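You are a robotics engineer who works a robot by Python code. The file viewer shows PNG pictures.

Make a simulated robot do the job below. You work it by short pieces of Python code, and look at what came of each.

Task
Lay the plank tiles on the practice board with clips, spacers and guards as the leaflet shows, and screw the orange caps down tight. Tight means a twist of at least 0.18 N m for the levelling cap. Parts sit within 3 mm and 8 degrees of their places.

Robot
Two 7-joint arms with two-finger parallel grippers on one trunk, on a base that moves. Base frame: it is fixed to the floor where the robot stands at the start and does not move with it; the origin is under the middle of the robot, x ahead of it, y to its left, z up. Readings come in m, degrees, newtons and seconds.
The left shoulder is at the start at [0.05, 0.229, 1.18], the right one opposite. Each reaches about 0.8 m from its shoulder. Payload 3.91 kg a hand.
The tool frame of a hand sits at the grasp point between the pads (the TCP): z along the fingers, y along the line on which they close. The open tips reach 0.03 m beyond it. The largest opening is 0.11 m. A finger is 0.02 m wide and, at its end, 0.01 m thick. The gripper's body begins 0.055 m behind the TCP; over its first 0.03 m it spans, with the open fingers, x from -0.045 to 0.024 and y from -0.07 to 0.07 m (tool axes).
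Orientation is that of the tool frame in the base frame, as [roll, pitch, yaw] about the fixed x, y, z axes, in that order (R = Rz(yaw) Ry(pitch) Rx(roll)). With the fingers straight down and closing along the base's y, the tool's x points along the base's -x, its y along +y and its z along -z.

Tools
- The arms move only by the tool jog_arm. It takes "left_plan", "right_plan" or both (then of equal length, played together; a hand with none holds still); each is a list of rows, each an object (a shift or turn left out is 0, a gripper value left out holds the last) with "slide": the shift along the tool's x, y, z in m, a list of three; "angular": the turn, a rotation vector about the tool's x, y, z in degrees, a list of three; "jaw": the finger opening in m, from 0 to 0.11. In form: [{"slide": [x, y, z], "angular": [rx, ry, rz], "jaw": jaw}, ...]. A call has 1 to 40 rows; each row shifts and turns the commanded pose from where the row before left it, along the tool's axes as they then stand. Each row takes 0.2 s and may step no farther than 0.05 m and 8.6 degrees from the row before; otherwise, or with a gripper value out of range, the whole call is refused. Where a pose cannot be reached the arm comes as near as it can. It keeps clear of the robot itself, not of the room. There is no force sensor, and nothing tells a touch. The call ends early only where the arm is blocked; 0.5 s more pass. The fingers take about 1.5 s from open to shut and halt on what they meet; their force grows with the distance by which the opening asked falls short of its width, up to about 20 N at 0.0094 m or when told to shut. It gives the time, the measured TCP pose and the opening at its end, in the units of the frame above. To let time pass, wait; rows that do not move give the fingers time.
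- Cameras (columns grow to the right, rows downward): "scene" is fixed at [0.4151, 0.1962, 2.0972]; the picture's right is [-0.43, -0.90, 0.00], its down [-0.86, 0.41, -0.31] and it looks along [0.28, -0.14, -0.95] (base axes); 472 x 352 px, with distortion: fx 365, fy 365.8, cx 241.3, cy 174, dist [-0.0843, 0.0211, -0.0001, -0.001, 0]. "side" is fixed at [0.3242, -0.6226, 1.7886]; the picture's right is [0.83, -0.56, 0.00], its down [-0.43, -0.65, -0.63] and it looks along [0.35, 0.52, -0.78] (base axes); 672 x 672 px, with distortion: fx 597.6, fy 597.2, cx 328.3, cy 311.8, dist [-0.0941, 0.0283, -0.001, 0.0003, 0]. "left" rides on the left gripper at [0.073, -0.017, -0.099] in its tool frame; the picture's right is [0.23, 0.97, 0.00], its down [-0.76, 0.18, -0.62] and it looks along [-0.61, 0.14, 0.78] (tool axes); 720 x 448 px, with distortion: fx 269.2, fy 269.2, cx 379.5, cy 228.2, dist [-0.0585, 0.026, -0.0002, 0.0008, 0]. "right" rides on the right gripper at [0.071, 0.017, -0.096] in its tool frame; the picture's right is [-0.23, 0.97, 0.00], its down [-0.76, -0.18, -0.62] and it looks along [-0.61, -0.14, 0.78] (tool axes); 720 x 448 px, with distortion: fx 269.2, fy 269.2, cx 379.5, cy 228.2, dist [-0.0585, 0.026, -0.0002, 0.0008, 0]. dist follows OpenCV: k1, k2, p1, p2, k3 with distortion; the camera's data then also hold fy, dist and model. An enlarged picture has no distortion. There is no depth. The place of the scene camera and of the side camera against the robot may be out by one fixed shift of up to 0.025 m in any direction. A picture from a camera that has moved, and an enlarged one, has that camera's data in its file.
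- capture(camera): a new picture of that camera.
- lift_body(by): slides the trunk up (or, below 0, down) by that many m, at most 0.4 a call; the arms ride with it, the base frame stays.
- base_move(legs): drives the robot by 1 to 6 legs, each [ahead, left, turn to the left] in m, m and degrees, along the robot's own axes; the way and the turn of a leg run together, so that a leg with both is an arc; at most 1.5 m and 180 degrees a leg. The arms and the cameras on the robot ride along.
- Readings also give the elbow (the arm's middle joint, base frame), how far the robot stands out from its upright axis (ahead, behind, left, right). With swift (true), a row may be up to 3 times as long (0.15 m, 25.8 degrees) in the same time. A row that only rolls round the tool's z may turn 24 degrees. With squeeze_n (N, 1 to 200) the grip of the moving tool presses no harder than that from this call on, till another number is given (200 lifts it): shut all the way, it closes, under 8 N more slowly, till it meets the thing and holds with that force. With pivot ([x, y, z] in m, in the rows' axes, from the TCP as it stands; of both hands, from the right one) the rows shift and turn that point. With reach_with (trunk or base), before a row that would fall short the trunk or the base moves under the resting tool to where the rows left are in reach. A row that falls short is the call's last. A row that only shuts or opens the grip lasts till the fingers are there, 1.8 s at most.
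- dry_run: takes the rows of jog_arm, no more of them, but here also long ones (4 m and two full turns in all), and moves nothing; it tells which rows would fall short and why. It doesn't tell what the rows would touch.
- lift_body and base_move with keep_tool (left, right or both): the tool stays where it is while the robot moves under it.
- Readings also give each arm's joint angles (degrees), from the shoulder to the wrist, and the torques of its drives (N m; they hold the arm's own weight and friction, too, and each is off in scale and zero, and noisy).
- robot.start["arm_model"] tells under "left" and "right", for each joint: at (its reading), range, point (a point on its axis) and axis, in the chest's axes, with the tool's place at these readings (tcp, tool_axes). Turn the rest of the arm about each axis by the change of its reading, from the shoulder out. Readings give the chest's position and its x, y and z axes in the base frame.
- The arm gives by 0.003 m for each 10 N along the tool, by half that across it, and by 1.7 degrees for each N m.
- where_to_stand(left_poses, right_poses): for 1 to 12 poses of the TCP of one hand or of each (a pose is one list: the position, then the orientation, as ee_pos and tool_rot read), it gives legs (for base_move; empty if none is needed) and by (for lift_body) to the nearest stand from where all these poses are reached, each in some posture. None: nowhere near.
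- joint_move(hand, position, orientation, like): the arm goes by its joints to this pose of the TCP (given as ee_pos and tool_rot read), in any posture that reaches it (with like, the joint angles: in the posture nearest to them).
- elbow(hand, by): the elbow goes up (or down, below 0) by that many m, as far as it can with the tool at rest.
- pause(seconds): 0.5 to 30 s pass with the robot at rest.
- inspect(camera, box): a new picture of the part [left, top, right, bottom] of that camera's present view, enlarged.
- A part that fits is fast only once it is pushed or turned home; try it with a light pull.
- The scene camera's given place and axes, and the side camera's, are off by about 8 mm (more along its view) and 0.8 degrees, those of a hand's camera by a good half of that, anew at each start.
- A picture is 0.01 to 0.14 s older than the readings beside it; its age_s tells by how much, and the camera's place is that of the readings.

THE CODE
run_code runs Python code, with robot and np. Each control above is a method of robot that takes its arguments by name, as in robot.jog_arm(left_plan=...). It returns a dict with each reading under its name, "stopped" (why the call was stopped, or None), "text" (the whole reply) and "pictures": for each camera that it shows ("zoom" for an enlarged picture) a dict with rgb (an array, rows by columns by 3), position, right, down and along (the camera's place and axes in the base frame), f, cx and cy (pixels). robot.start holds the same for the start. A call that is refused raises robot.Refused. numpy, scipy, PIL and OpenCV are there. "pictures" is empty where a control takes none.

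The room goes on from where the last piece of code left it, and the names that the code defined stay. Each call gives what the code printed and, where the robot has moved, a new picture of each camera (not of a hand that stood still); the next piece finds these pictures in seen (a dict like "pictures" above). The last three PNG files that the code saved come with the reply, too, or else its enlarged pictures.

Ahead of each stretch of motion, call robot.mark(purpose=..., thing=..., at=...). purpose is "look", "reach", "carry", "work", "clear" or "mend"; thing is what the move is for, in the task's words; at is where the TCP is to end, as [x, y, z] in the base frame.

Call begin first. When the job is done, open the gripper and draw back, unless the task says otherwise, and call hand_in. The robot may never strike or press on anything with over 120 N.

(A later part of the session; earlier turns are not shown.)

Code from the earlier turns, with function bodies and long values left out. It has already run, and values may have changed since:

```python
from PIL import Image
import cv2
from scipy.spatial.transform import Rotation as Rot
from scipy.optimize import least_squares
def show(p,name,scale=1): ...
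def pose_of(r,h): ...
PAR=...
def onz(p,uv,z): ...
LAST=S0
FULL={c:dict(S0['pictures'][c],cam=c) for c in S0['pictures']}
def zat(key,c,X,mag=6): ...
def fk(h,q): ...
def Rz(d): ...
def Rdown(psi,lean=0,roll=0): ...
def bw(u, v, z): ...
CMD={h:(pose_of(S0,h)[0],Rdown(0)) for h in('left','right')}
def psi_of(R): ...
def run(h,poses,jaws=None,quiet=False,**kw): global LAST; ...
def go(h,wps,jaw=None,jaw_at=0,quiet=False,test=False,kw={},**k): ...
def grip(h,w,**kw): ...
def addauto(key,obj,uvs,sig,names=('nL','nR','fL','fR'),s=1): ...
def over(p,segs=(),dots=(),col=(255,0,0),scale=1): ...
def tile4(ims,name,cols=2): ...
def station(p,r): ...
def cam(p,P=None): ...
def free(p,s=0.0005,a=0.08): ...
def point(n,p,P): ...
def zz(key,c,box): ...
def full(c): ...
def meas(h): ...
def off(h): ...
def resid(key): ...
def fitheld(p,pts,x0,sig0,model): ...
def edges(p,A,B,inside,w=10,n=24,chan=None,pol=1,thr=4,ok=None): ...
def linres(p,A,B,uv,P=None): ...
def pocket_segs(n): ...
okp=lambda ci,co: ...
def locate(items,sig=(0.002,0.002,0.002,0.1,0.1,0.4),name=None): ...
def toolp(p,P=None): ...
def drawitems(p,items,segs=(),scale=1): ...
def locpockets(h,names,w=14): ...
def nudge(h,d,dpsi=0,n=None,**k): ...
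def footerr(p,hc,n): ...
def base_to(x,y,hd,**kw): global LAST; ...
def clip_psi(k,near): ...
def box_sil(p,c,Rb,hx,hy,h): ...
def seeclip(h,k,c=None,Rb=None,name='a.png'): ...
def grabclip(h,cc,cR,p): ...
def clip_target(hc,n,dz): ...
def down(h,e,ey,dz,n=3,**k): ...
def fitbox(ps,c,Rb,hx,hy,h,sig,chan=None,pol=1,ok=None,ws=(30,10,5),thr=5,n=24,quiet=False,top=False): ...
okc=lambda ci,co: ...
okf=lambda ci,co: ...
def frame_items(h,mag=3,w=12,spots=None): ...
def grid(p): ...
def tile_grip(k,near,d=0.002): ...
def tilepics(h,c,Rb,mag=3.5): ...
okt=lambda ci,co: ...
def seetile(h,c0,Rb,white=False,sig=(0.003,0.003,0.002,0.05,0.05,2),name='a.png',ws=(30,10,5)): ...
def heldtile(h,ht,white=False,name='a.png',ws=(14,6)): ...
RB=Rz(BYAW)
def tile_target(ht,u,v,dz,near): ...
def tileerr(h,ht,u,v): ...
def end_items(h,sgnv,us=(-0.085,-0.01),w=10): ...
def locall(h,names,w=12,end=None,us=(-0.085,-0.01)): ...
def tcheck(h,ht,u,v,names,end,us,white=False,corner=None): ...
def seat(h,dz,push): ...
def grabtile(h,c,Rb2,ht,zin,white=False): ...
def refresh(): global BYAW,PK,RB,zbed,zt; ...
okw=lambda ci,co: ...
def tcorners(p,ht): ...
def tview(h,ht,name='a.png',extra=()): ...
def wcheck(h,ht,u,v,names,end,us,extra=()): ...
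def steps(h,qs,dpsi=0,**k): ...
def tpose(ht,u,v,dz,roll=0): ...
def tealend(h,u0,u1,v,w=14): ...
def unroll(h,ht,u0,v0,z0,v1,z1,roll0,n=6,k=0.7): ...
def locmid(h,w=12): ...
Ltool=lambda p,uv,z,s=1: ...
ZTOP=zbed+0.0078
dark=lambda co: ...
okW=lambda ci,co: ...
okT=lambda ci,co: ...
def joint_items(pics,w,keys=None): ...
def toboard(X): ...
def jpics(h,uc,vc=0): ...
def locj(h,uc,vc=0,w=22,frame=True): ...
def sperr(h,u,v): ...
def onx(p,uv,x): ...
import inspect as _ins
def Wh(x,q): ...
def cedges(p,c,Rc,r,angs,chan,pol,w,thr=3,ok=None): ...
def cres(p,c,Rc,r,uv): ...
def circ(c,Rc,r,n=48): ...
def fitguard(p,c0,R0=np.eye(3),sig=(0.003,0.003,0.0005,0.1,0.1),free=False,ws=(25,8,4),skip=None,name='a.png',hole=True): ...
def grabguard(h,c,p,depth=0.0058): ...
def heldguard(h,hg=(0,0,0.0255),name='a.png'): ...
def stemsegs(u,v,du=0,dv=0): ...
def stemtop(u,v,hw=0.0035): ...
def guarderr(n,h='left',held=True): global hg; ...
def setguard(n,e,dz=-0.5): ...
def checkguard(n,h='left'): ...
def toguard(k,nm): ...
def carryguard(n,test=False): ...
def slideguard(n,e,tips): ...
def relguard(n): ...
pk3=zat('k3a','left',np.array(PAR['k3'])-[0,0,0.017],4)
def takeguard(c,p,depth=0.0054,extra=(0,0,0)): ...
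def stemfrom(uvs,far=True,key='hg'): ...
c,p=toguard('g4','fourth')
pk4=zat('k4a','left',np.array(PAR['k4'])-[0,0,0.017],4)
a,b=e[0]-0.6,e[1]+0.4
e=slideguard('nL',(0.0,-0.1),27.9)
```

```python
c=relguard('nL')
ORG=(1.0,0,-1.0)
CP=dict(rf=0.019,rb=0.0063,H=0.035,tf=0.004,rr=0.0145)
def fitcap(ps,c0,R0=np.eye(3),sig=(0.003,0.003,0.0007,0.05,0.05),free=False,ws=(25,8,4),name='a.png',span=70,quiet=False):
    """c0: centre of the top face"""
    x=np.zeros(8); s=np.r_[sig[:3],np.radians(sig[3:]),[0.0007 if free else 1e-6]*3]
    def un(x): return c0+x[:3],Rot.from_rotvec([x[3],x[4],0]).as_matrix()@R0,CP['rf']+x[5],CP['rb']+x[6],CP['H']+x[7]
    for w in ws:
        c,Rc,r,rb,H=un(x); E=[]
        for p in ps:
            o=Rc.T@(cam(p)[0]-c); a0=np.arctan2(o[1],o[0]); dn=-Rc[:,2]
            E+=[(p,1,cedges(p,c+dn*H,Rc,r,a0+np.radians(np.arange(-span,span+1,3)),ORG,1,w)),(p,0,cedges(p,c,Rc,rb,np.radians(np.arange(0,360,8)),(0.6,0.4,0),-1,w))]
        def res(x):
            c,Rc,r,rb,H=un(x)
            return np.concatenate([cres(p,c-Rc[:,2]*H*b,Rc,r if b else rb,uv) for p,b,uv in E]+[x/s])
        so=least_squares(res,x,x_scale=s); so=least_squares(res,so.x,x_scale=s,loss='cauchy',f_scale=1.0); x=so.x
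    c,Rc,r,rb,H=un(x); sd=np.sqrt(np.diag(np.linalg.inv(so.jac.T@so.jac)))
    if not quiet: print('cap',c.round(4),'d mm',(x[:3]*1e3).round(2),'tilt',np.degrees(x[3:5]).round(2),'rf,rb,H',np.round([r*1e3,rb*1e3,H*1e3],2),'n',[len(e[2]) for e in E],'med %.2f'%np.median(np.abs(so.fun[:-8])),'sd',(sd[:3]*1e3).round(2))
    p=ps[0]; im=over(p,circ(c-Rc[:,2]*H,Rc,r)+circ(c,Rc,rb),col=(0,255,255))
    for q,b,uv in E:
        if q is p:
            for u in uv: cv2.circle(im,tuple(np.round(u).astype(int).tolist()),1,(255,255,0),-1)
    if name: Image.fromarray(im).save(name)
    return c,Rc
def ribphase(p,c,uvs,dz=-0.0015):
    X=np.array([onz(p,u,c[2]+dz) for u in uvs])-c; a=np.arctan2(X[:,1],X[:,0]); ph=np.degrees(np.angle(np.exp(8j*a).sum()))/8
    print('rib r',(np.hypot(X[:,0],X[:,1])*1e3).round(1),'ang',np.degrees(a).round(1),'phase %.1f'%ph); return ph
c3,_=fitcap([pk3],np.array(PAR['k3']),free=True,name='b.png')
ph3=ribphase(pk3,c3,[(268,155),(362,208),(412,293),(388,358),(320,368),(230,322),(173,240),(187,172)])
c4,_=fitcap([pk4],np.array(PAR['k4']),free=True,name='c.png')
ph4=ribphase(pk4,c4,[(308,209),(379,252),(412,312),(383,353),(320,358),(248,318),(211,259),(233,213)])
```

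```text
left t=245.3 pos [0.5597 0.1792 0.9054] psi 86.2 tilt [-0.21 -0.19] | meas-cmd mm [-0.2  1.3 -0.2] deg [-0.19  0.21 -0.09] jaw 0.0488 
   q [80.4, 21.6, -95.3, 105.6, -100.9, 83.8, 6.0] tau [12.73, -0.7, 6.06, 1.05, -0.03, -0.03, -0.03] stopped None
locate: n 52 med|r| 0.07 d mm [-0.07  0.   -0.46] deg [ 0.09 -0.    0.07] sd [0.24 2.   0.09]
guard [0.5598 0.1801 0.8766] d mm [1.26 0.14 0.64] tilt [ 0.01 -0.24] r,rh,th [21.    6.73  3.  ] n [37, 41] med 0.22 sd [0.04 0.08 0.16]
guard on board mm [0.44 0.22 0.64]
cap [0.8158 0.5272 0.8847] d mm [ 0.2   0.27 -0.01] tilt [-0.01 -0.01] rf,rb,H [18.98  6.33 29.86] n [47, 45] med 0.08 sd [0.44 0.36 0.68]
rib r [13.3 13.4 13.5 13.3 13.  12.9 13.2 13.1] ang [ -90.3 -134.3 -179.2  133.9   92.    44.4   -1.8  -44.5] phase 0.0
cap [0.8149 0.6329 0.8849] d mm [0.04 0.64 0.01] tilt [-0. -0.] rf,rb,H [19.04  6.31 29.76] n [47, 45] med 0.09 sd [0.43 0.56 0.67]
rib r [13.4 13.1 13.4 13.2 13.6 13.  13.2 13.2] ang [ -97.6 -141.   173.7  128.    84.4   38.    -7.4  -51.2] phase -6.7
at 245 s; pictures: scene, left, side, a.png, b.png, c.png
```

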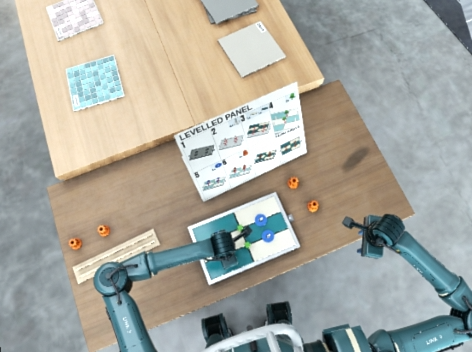

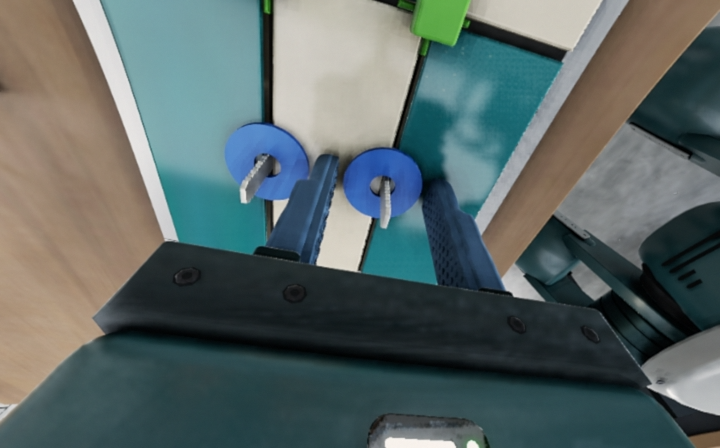

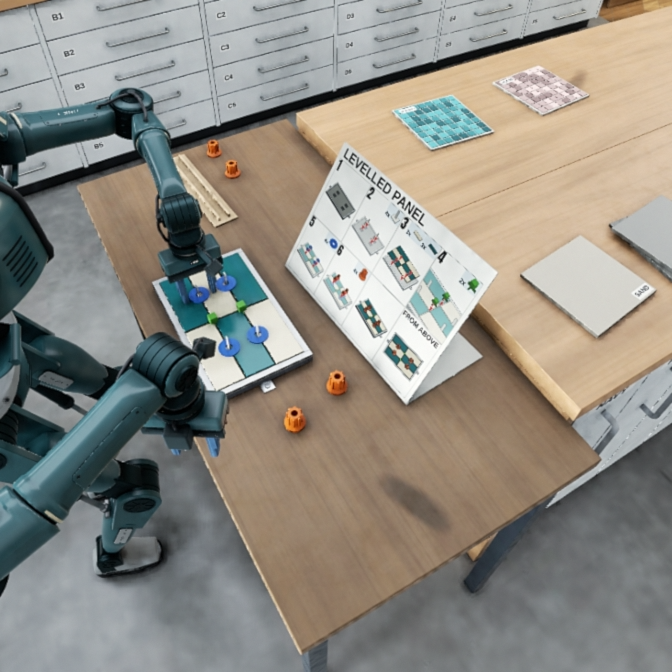

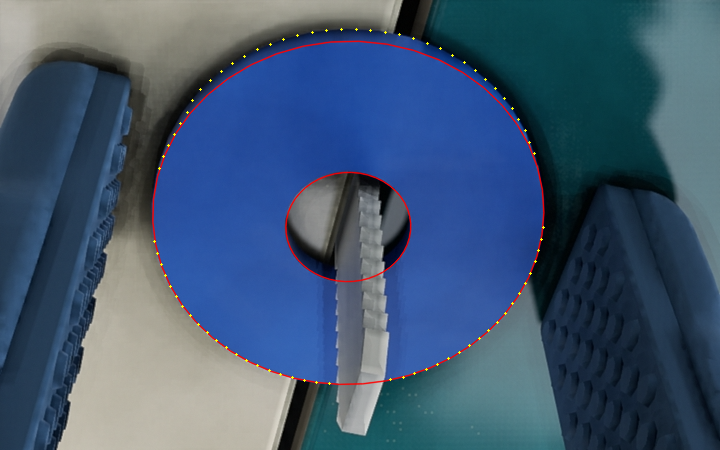

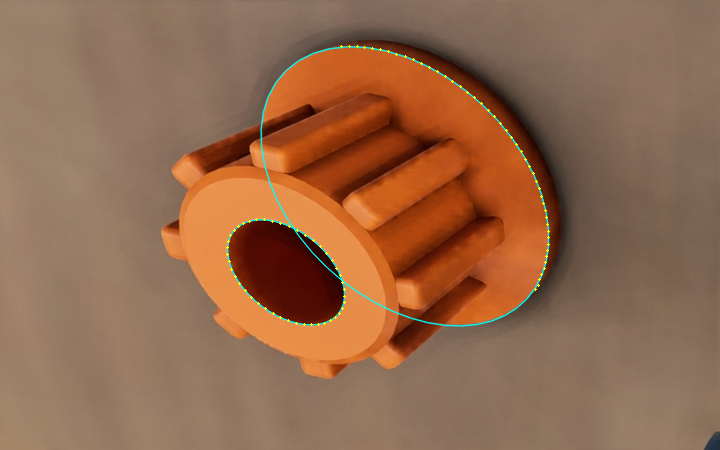

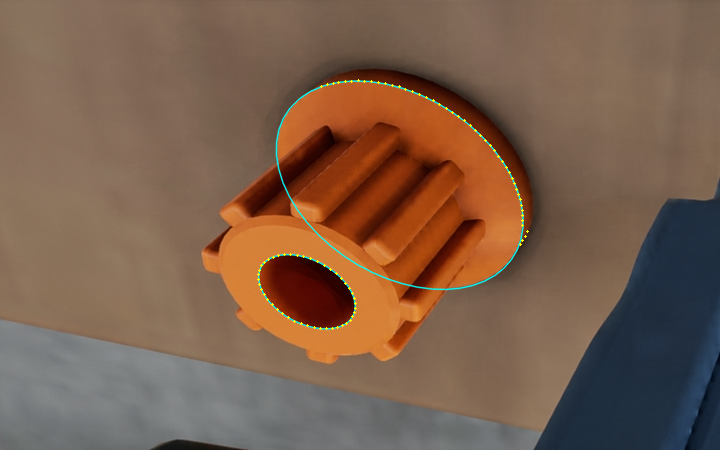

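```python
CP.update(H=0.0299,rf=0.019,rb=0.00632); HCAP=0.0345
KC={'k3':c3.copy(),'k4':c4.copy()}; PH={'k3':0.0,'k4':-6.7}
h='left'; t,R=CMD[h]; k=KC['k3']
wps=[(np.r_[t[:2],0.99],R),(np.r_[k[:2],0.985],Rdown(157.5)),(np.r_[k[:2],0.925],Rdown(157.5))]
go(h,wps,blend=0.035,test=True)
robot.mark(purpose='reach',thing='first orange cap',at=[k[0],k[1],0.894])
go(h,wps,blend=0.035)
p=zat('k',h,k-[0,0,0.015],4.5); c,_=fitcap([p],k,sig=(0.003,0.003,0.002,0.05,0.05),ws=(20,6,3),span=55); t,R=toolp(p); print('in tool',((R.T@(c-t))*1e3).round(2))
```

```text
17 rows
every row is in reach
left t=249.1 pos [0.8173 0.5267 0.9237] psi 156.9 tilt [-0.22 -0.01] | meas-cmd mm [ 1.5 -0.5 -1.3] deg [-0.01  0.22 -0.6 ] jaw 0.0488 
   q [80.3, 52.9, -86.6, 63.2, -93.2, 83.7, 2.1] tau [13.48, 1.61, 5.69, 0.58, -0.13, -0.07, -0.02] stopped None
cap [0.8164 0.5281 0.887 ] d mm [0.65 0.95 2.33] tilt [-0.01 -2.55] rf,rb,H [19.    6.32 29.9 ] n [37, 45] med 0.49 sd [0.19 0.04 0.35]
in tool [-0.81 -0.85 36.86]
at 249 s; pictures: scene, left, side, a.png
```

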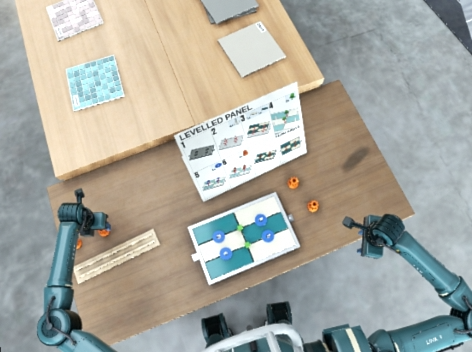

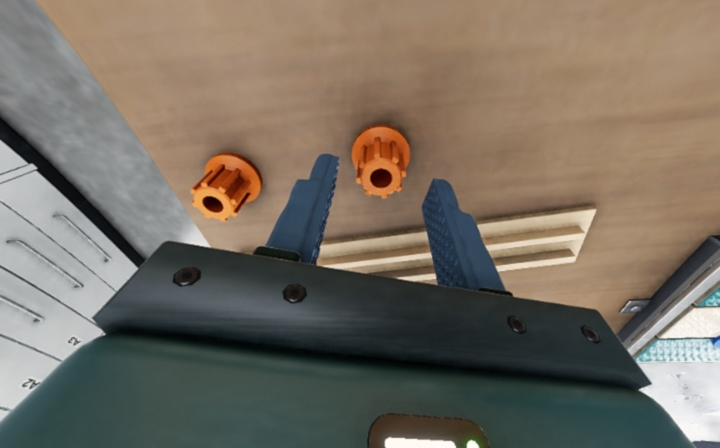

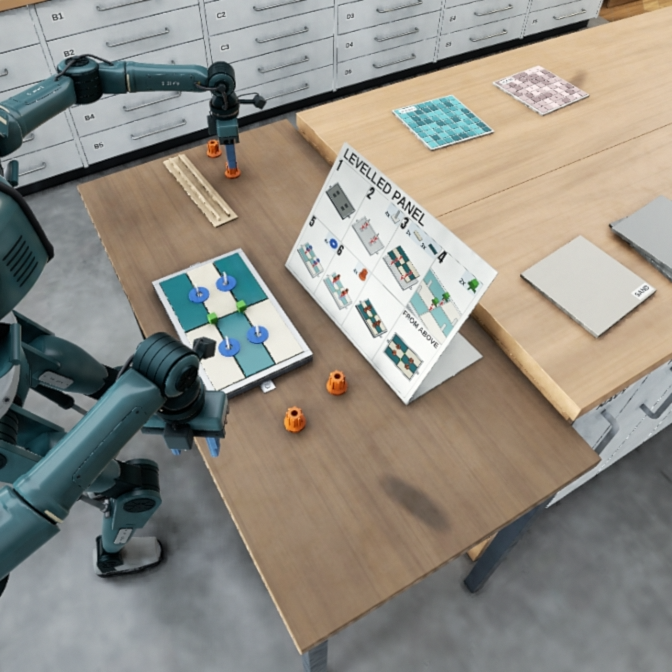

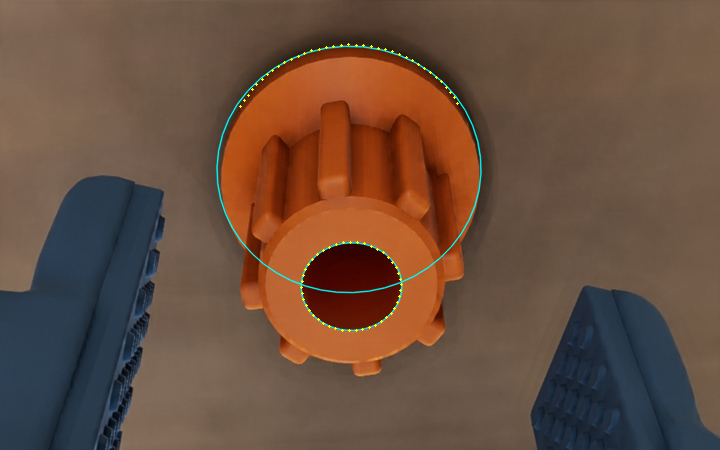

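```python
def chroma(p):
    q=dict(p); im=p['rgb'].astype(np.float32); im=cv2.GaussianBlur(im,(0,0),0.6); q['rgb']=255*im/(im.sum(2,keepdims=True)+15); return q
src=_ins.getsource(fitcap).replace("cedges(p,c+dn*H,Rc,r,a0+np.radians(np.arange(-span,span+1,3)),ORG,1,w)","cedges(chroma(p),c+dn*H,Rc,r,a0+np.radians(np.arange(-span,span+1,3)),ORG,1,w)")
exec(src)
CP.update(H=0.0345)
for pp,cc,nm in((pk3,c3,None),(pk4,c4,'b.png'),(p,KC['k3'],'a.png')): c,_=fitcap([pp],cc,free=True,ws=(14,6,3),span=70,name=nm)
t,R=toolp(p); print('in tool',((R.T@(c-t))*1e3).round(2))
```

```text
cap [0.8157 0.5271 0.8847] d mm [-0.04 -0.03  0.06] tilt [-0.01 -0.01] rf,rb,H [18.88  6.33 34.86] n [47, 45] med 0.08 sd [0.44 0.36 0.67]
cap [0.8148 0.6329 0.885 ] d mm [-0.02 -0.03  0.04] tilt [-0.01 -0.  ] rf,rb,H [18.9   6.31 34.72] n [47, 45] med 0.08 sd [0.42 0.55 0.66]
cap [0.8152 0.5283 0.8848] d mm [-0.55  1.14  0.11] tilt [-0.02  0.  ] rf,rb,H [19.04  6.33 34.98] n [47, 45] med 0.11 sd [0.38 0.06 0.71]
in tool [-1.98 -0.56 39.09]
at 249 s; pictures: b.png, a.png
```

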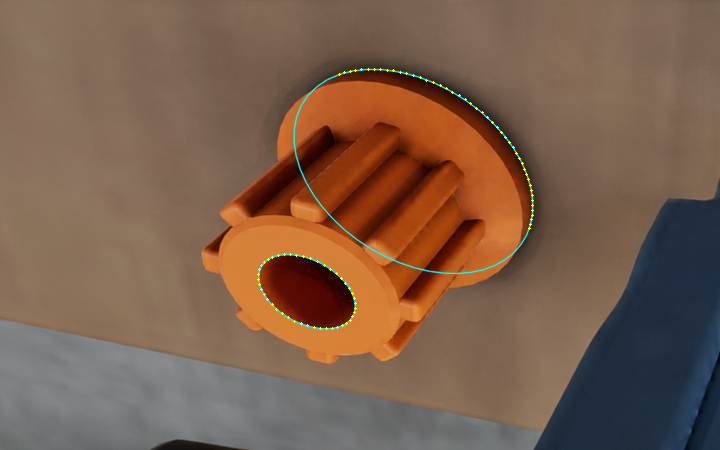

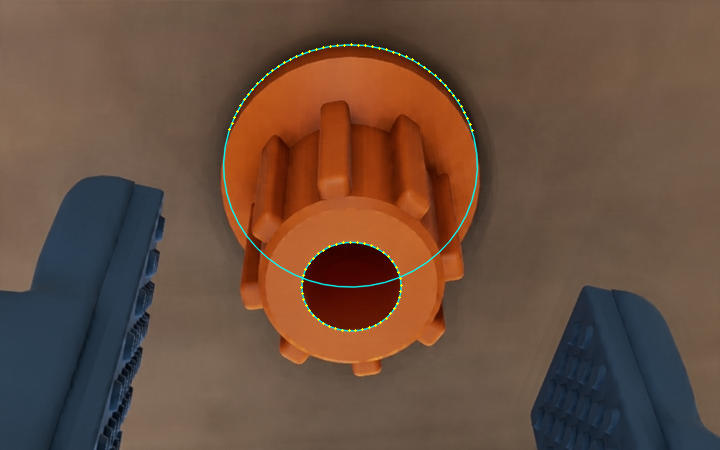

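```python
CP.update(H=0.035,rf=0.019,rb=0.00633)
def seecap(h,c0,sig=(0.003,0.003,0.002,0.05,0.05),span=60,ws=(20,6,3),name='a.png',R0=np.eye(3)):
    p=zat('k',h,c0-[0,0,0.015],4); c,Rc=fitcap([p],c0,R0,sig=sig,ws=ws,span=span,name=name); t,R=toolp(p)
    print('  cap top in tool mm',((R.T@(c-t))*1e3).round(2),'bottom',((R.T@(c-Rc[:,2]*0.035-t))*1e3).round(2)); return c,Rc,p
def overcap(h,c,p,dpsi=0,depth=0.023,extra=(0,0,0)):
    t,R=toolp(p); e=c+[0,0,0.0317-depth]-t+np.array(extra); print('to go',(e*1e3).round(1)); t0,R0=CMD[h]
    run(h,[(t0+np.r_[e[:2]*a,e[2]*b],Rz(dpsi)@R0) for a,b in((1,0.3),(1,0.65),(1,0.9),(1,1))],[0.042,None,None,None])
    return seecap(h,c)
c,Rc,p=overcap('left',c,p,0.3,extra=(0.0003,0,0))
```

```text
to go [ -1.4   1.3 -30.4]
left t=250.3 pos [0.8137 0.5273 0.8929] psi 157.5 tilt [-0.13 -0.05] | meas-cmd mm [-0.6 -1.1 -1.7] deg [-0.05  0.13 -0.3 ] jaw 0.0419 
   q [79.8, 52.5, -91.0, 62.6, -91.3, 79.3, 2.5] tau [13.23, 1.2, 5.93, 0.46, -0.13, -0.08, -0.05] stopped None
cap [0.815  0.5285 0.8837] d mm [-0.17  0.16 -1.14] tilt [ 0.02 -0.  ] rf,rb,H [19.    6.33 35.  ] n [41, 45] med 0.09 sd [0.08 0.03 0.13]
  cap top in tool mm [ 0.53 -0.91  9.92] bottom [ 0.64 -0.96 44.92]
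at 250 s; pictures: scene, left, side, a.png
```

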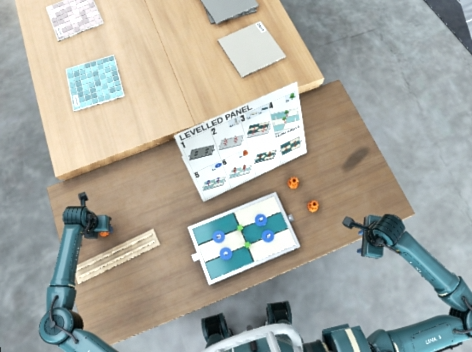

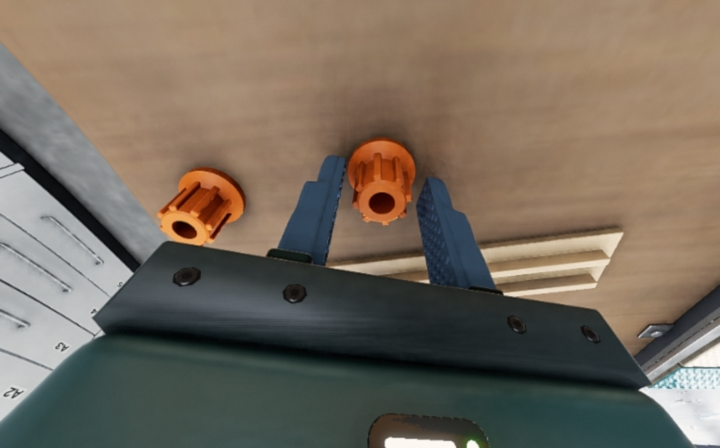

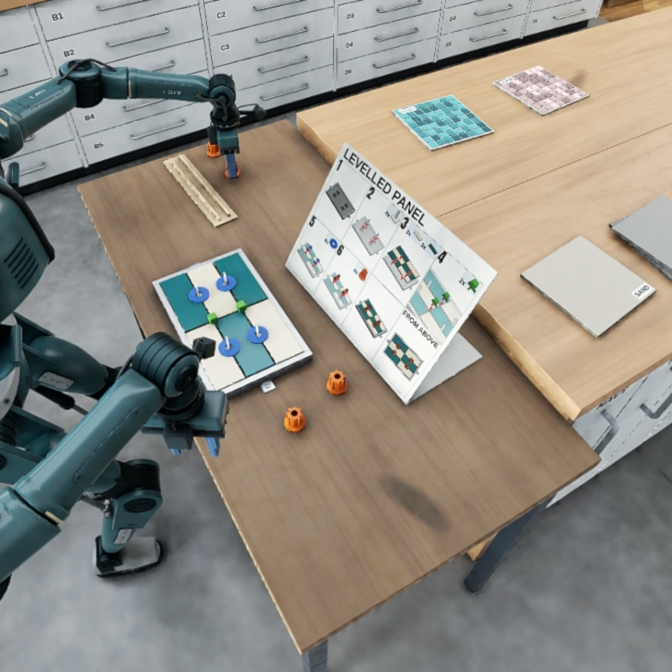

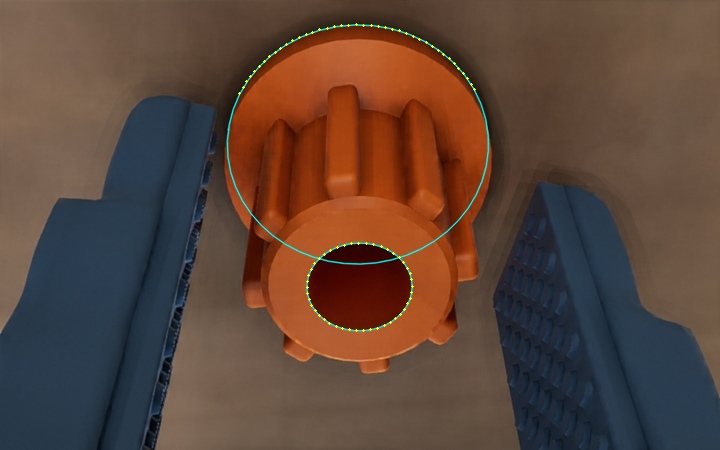

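```python
grip('left',0.0,squeeze_n=200)
def heldcap(h,hk,name='b.png'):
    p=full(h); t,R=toolp(p); c0=t+R@np.array(hk); Rd=R@np.diag([1,-1,-1.])
    c,Rc,p=seecap(h,c0,sig=(0.002,0.002,0.002,2,2),span=45,ws=(14,6,3),name=name,R0=Rd)
    t,R=toolp(p); return R.T@(c-t),R.T@(c-Rc[:,2]*0.035-t)
hk,hb=heldcap('left',(0.0005,0,0.0099),'a.png')
h='left'; t,R=CMD[h]
SU={'nR':(-0.0307,-0.0765),'fR':(0.0308,-0.0765),'nL':(-0.0309,0.0765),'fL':(0.0308,0.0765)}
X=bw(*SU['fL'],0.959)
wps=[(np.r_[t[:2],0.985],Rdown(165)),(np.r_[X[:2],0.99],Rdown(236)),(X,Rdown(236))]
go(h,wps,blend=0.03,test=True,vstart=0.008)
```

```text
left t=251.0 pos [0.8138 0.5272 0.8928] psi 157.5 tilt [-0.13 -0.05] | meas-cmd mm [-0.5 -1.2 -1.8] deg [-0.05  0.13 -0.3 ] jaw 0.0264 
   q [79.8, 52.5, -90.9, 62.6, -91.3, 79.3, 2.6] tau [13.67, 1.3, 5.55, 0.04, -0.06, 0.02, -0.06] stopped None
cap [0.8147 0.5276 0.8837] d mm [-0.08  0.03  0.11] tilt [ 0.05 -0.11] rf,rb,H [19.    6.33 35.  ] n [31, 45] med 0.08 sd [0.15 0.03 0.22]
  cap top in tool mm [0.41 0.   9.79] bottom [ 0.47 -0.05 44.79]
17 rows
every row is in reach
at 251 s; pictures: scene, left, side, a.png
```

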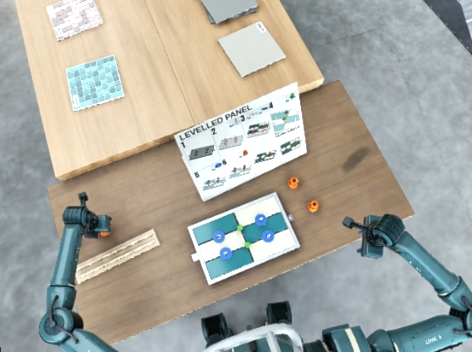

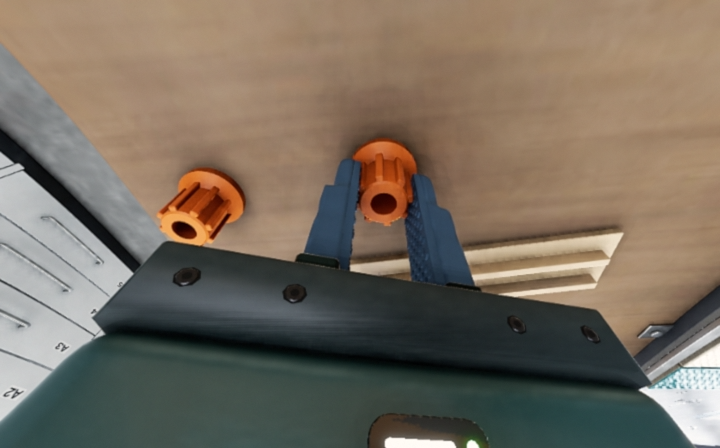

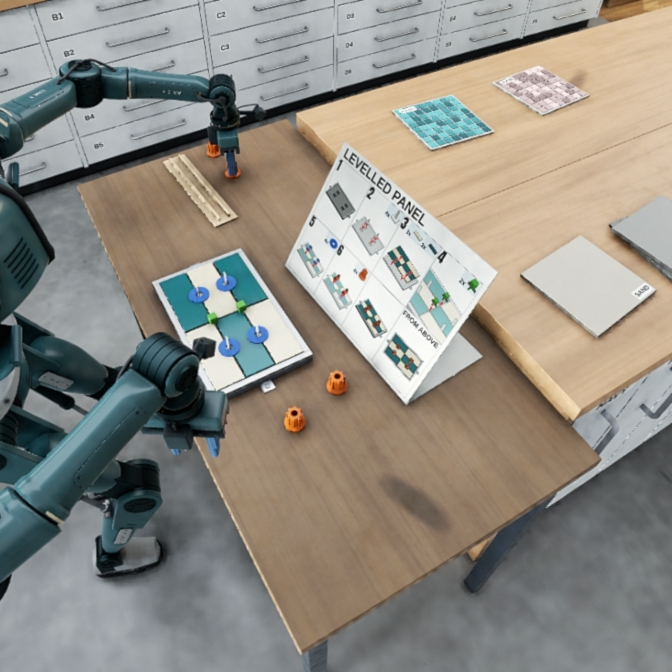

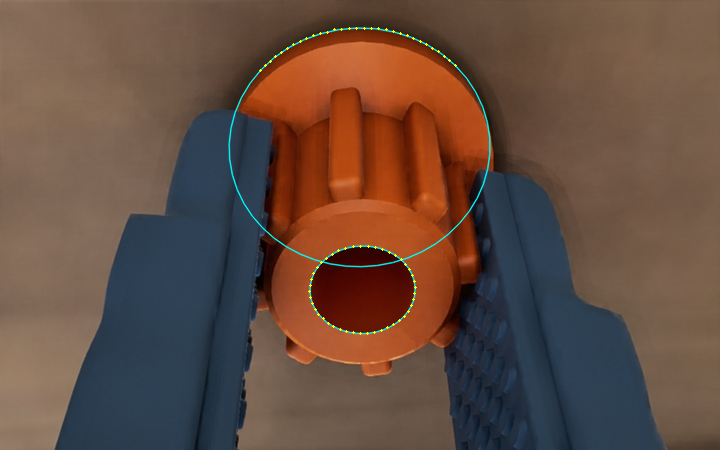

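```python
FULL['side']=full('side'); GP={}
for n in SU:
    c0=bw(*SU[n],ZTOP+0.003); q=zat('gs'+n,'side',c0,6)
    c,Rc,_=fitguard(q,c0,sig=(0.002,0.002,0.00001,0.01,0.01),ws=(8,3),hole=False,name='c.png'); GP[n]=c; print(n,(toboard(c)*1e3).round(2))
robot.mark(purpose='carry',thing='first orange cap onto the far left stem',at=list(bw(*SU['fL'],0.925)))
go(h,wps,blend=0.03,vstart=0.008)
hk,hb=heldcap('left',hk,'b.png')
pics,it=frame_items(h,w=14); locate(it,sig=(0.002,0.002,0.002,0.1,0.1,0.4))
p=zat('k',h,bw(*SU['fL'],0.885),4); t,R=toolp(p); print('bottom on board',(toboard(t+R@hb)*1e3).round(2))
Image.fromarray(over(p,stemsegs(*SU['fL'])+circ(GP['fL'],np.eye(3),0.021)+circ(GP['fL'],np.eye(3),0.00673))).save('a.png')
```

```text
guard [0.5498 0.0284 0.876 ] d mm [ 0.68  1.08 -0.  ] tilt [-0.  0.] r,rh,th [21.    6.73  3.  ] n [37, 42] med 0.21 sd [0.06 0.06 0.01]
nR [-30.09 -75.37 875.98]
guard [0.61   0.0253 0.876 ] d mm [-0.56  2.01 -0.  ] tilt [-0.  0.] r,rh,th [21.    6.73  3.  ] n [37, 43] med 0.25 sd [0.06 0.06 0.01]
fR [ 30.11 -74.53 875.98]
guard [0.5599 0.1812 0.876 ] d mm [ 1.09  1.2  -0.  ] tilt [-0.  0.] r,rh,th [21.    6.73  3.  ] n [37, 43] med 0.25 sd [0.06 0.06 0.01]
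nL [-29.89  77.77 875.98]
guard [0.6204 0.1786 0.876 ] d mm [-0.03  2.64 -0.  ] tilt [-0.  0.] r,rh,th [21.    6.73  3.  ] n [37, 41] med 0.19 sd [0.07 0.07 0.01]
fL [ 30.6   79.13 875.98]
left t=254.9 pos [0.6189 0.1755 0.9602] psi -124.2 tilt [-0.03 -0.22] | meas-cmd mm [-1.5 -0.5  1.2] deg [-0.22  0.03 -0.2 ] jaw 0.0264 
   q [85.2, 21.7, -90.0, 96.1, -94.6, 88.4, 145.1] tau [14.08, -0.23, 6.62, 0.69, -0.06, 0.01, -0.06] stopped None
cap [0.619  0.1765 0.9503] d mm [0.01 0.05 0.02] tilt [ 0.19 -0.04] rf,rb,H [19.    6.33 35.  ] n [31, 45] med 0.11 sd [0.05 0.14 0.22]
  cap top in tool mm [ 0.46 -0.02  9.77] bottom [ 0.57 -0.06 44.77]
locate: n 94 med|r| 0.10 d mm [ 0.4  -0.66 -1.08] deg [-0.01 -0.01  0.05] sd [0.23 0.13 0.16]
bottom on board [ 29.87  76.2  914.18]
at 255 s; pictures: scene, left, side, c.png, b.png, a.png
```

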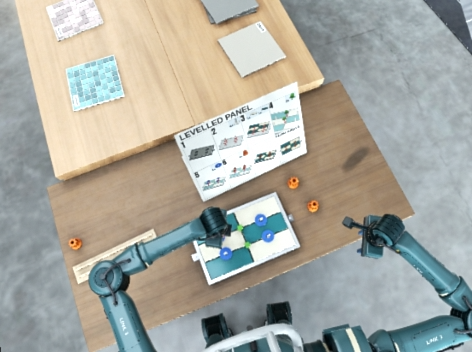

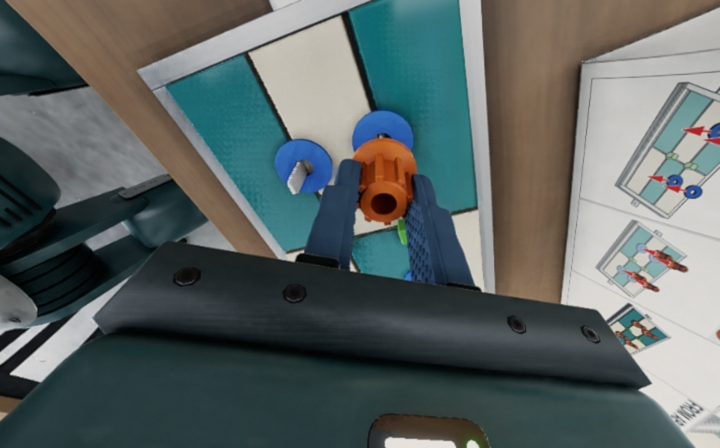

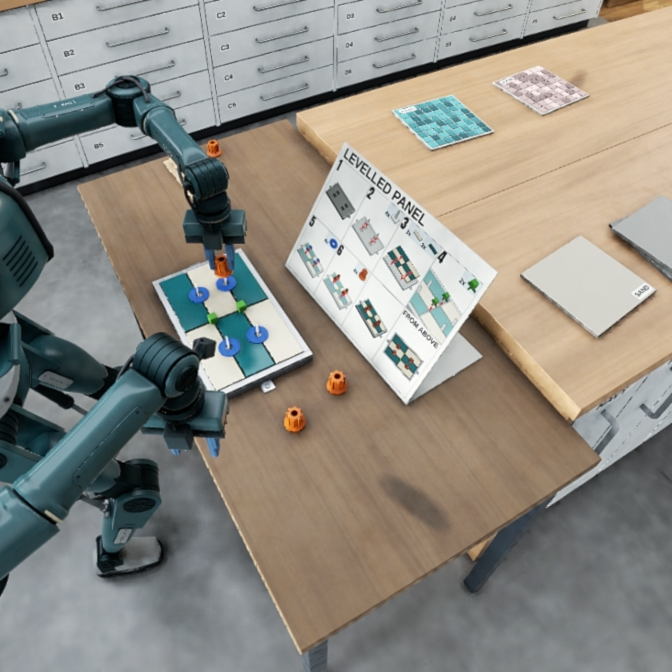

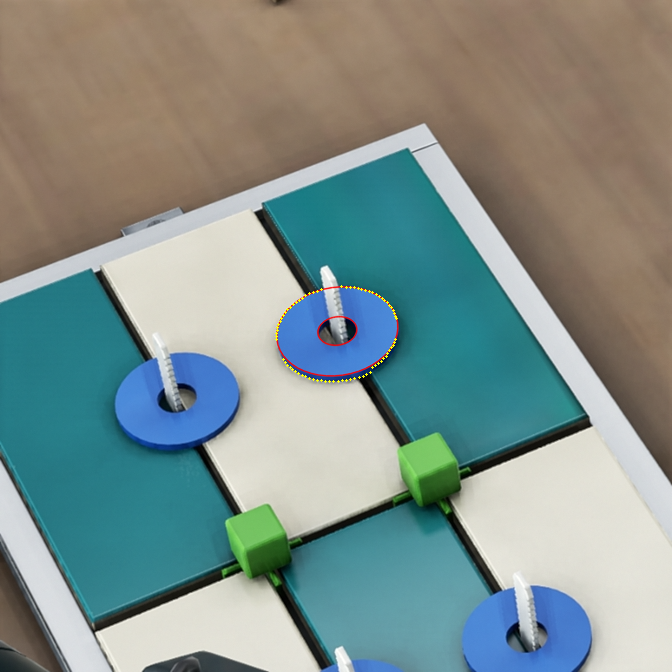

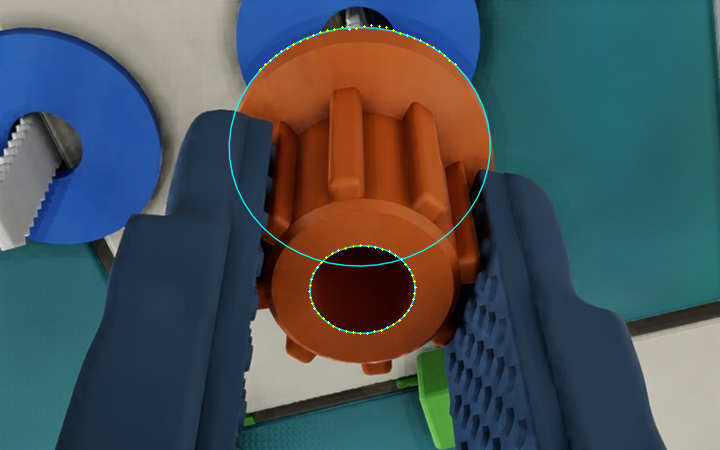

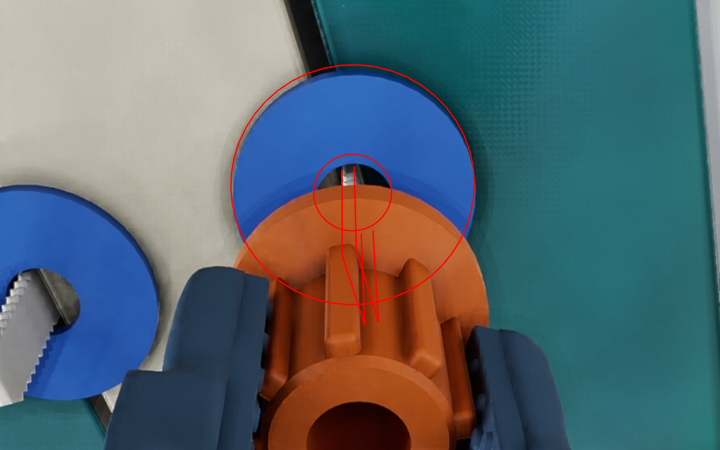

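```python
ZG=ZTOP+0.003
def caperr(h,n,held=True,side=True):
    global hk,hb
    if held:
        import io,contextlib
        with contextlib.redirect_stdout(io.StringIO()): hk,hb=heldcap(h,hk,'b.png')
    pics,it=frame_items(h,w=14); locate(it,sig=(0.002,0.002,0.002,0.1,0.1,0.4))
    p=zat('k',h,bw(*SU[n],0.885),4); t,R=toolp(p); q=toboard(t+R@hb); e=np.r_[np.array(SU[n])-q[:2],q[2]-ZG]*1e3
    print('held top',(hk*1e3).round(2),'bottom',(hb*1e3).round(2),'| to go',e[:2].round(2),'above guard %.2f'%e[2])
    if side:
        FULL['side']=full('side'); s=zat('ks','side',bw(*SU[n],0.895),6); a=cv2.resize(s['rgb'],None,fx=2,fy=2,interpolation=cv2.INTER_CUBIC); Image.fromarray(a[372:972,372:972]).save('a.png')
    return e
steps('left',[(0.7,0.3,-3),(0.7,0.3,-7),(0.7,0.3,-10.5)],0)
e=caperr('left','fL')
```

```text
left t=255.8 pos [0.6203 0.1757 0.9486] psi -124.2 tilt [-0.11 -0.17] | meas-cmd mm [-0.8 -0.6  0.1] deg [-0.17  0.11 -0.2 ] jaw 0.0264 
   q [84.3, 21.7, -90.7, 95.6, -95.5, 87.5, 144.6] tau [13.94, -0.36, 6.52, 0.79, -0.07, -0.06, -0.03] stopped None
locate: n 92 med|r| 0.07 d mm [ 1.08 -0.58 -0.65] deg [-0.04 -0.01  0.05] sd [0.22 0.12 0.16]
held top [ 0.46 -0.01  9.77] bottom [ 0.56 -0.04 44.77] | to go [-0.56 -0.67] above guard 27.68
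at 256 s; pictures: scene, left, side, b.png, a.png
```

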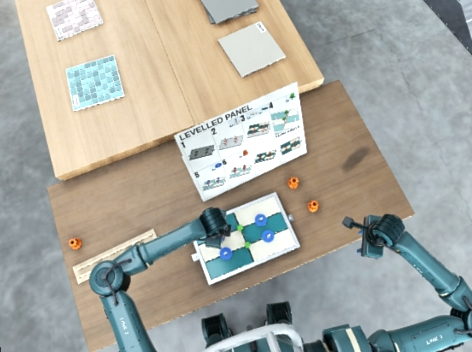

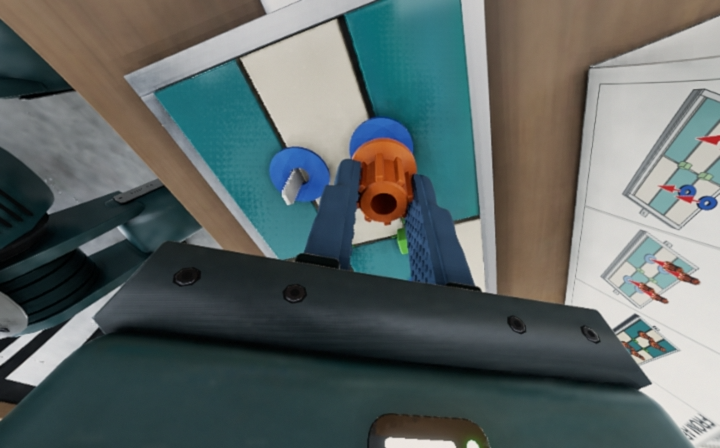

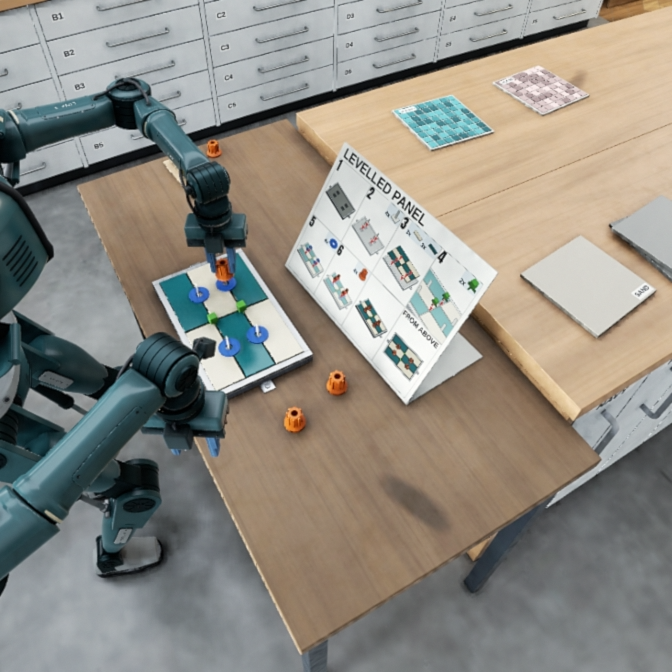

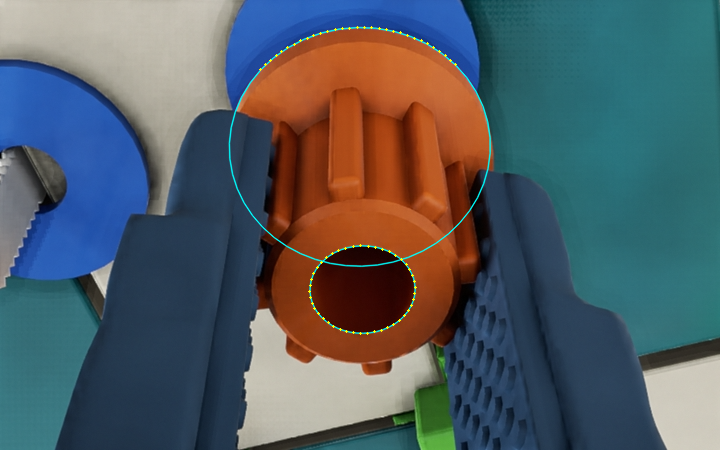

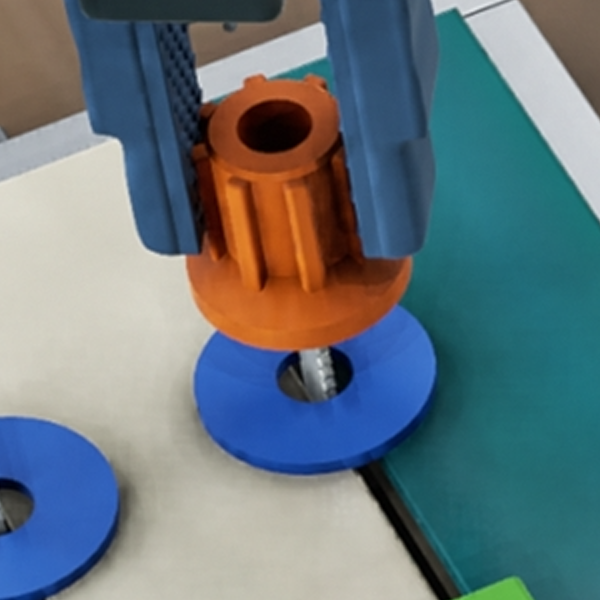

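```python
prev=e[2]; first=True
for i in range(6):
    d=min(5.0,prev+1.0)
    steps('left',[((-0.4,-0.5) if first else (0,0))+(-d,)],0,quiet=True); first=False
    e=caperr('left','fL'); print('   tau',LAST['left_joint torques'],'meas-cmd z %.1f'%((pose_of(LAST,'left')[0][2]-CMD['left'][0][2])*1e3))
    if prev-e[2]<d-1.3 or e[2]<0.6: break
    prev=e[2]
```

```text
locate: n 91 med|r| 0.11 d mm [ 0.26 -0.32 -0.71] deg [-0.02 -0.02  0.08] sd [0.21 0.11 0.16]
held top [ 0.47 -0.01  9.76] bottom [ 0.58 -0.05 44.76] | to go [0.13 0.2 ] above guard 22.43
   tau [14.06, -0.47, 6.75, 0.61, -0.13, -0.06, -0.06] meas-cmd z -0.5
locate: n 93 med|r| 0.08 d mm [ 0.97 -0.76 -0.69] deg [ 0.02 -0.02  0.06] sd [0.21 0.1  0.16]
held top [ 0.47 -0.01  9.76] bottom [ 0.59 -0.06 44.76] | to go [-0.07  0.43] above guard 17.43
   tau [13.72, 0.21, 6.53, 1.02, -0.07, 0.01, -0.04] meas-cmd z 1.0
locate: n 91 med|r| 0.09 d mm [ 0.69 -0.77 -0.69] deg [-0.01 -0.01  0.03] sd [0.2  0.09 0.16]
held top [ 0.48 -0.02  9.73] bottom [ 0.61 -0.07 44.73] | to go [ 0.62 -0.02] above guard 12.53
   tau [13.12, -0.7, 5.85, 0.57, -0.09, -0.09, -0.09] meas-cmd z 0.0
locate: n 92 med|r| 0.09 d mm [ 0.82 -0.77 -0.76] deg [-0.01 -0.02  0.03] sd [0.2  0.09 0.16]
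held top [ 0.48 -0.02  9.73] bottom [ 0.61 -0.08 44.73] | to go [0.57 0.15] above guard 12.09
   tau [10.36, -1.1, 3.63, -0.03, -0.04, -0.28, -0.07] meas-cmd z 4.6
at 258 s; pictures: scene, left, side, b.png, a.png
```

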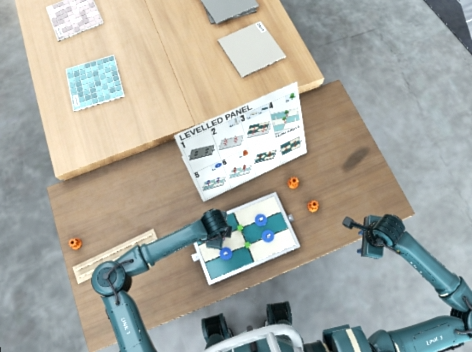

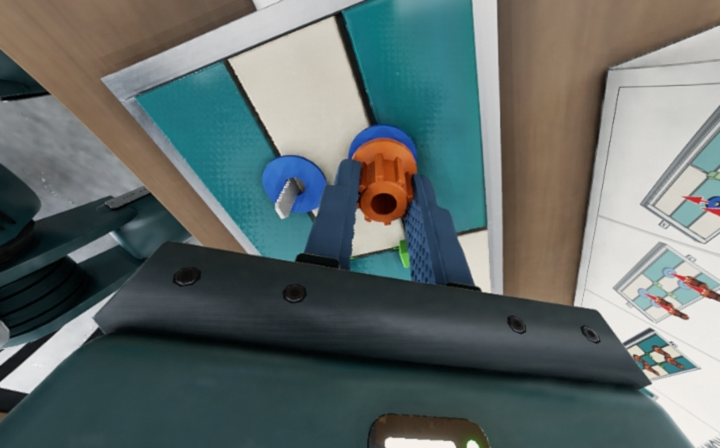

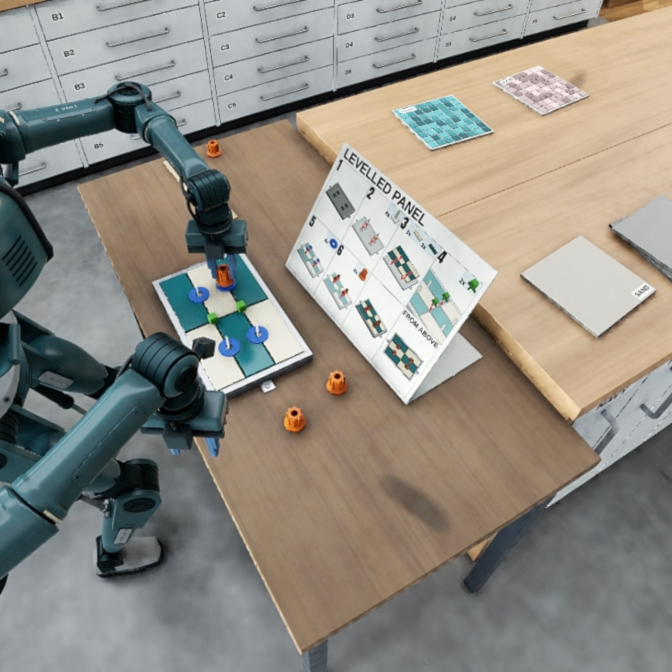

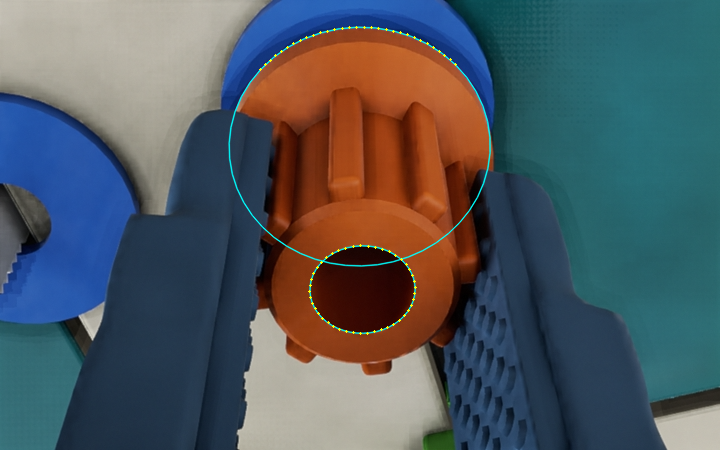

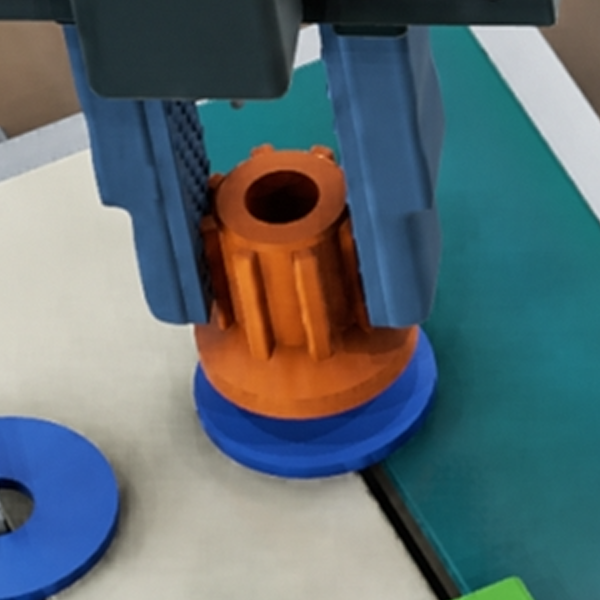

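```python
def turn(h,deg,dz=0,step=20,d=(0,0),quiet=True,**k):
    """clockwise by deg, sinking dz mm"""
    t,R=CMD[h]; n=int(np.ceil(abs(deg)/step-1e-9)); dd=RB@np.r_[d[0],d[1],0]*1e-3
    r=run(h,[(t+(dd+np.array([0,0,-dz*1e-3]))*(i/n),Rz(-deg*i/n)@R) for i in range(1,n+1)],quiet=quiet,**k)
    m,Rm=pose_of(LAST,h); c=CMD[h]
    print('t=%.1f'%LAST['time_s'],'psi %.1f'%psi_of(Rm),'meas-cmd',((m-c[0])*1e3).round(1),'rot',Rot.from_matrix(Rm@c[1].T).as_rotvec(degrees=True).round(2),'jaw',LAST[h+'_gripper_width'],'q',LAST[h+'_joint angles'],'tau',LAST[h+'_joint torques'])
    return r
robot.mark(purpose='work',thing='screw the first orange cap down',at=list(bw(*SU['fL'],0.921)))
turn('left',90,0,step=18)
e=caperr('left','fL')
```

```text
t=259.9 psi 145.7 meas-cmd [-1.7  0.1  3.3] rot [ 0.2   0.11 -0.3 ] jaw 0.0264 q [84.5, 21.1, -93.9, 94.7, -95.5, 84.7, 54.5] tau [10.75, -0.95, 3.61, -0.06, -0.37, -0.61, -0.13]
locate: n 68 med|r| 0.07 d mm [ 0.76 -0.6   0.29] deg [-0.07  0.01  0.08] sd [0.2  0.32 0.28]
held top [ 0.51 -0.02  9.69] bottom [ 0.67 -0.09 44.69] | to go [-0.19  0.93] above guard 12.01
at 260 s; pictures: scene, left, side, b.png, a.png
```

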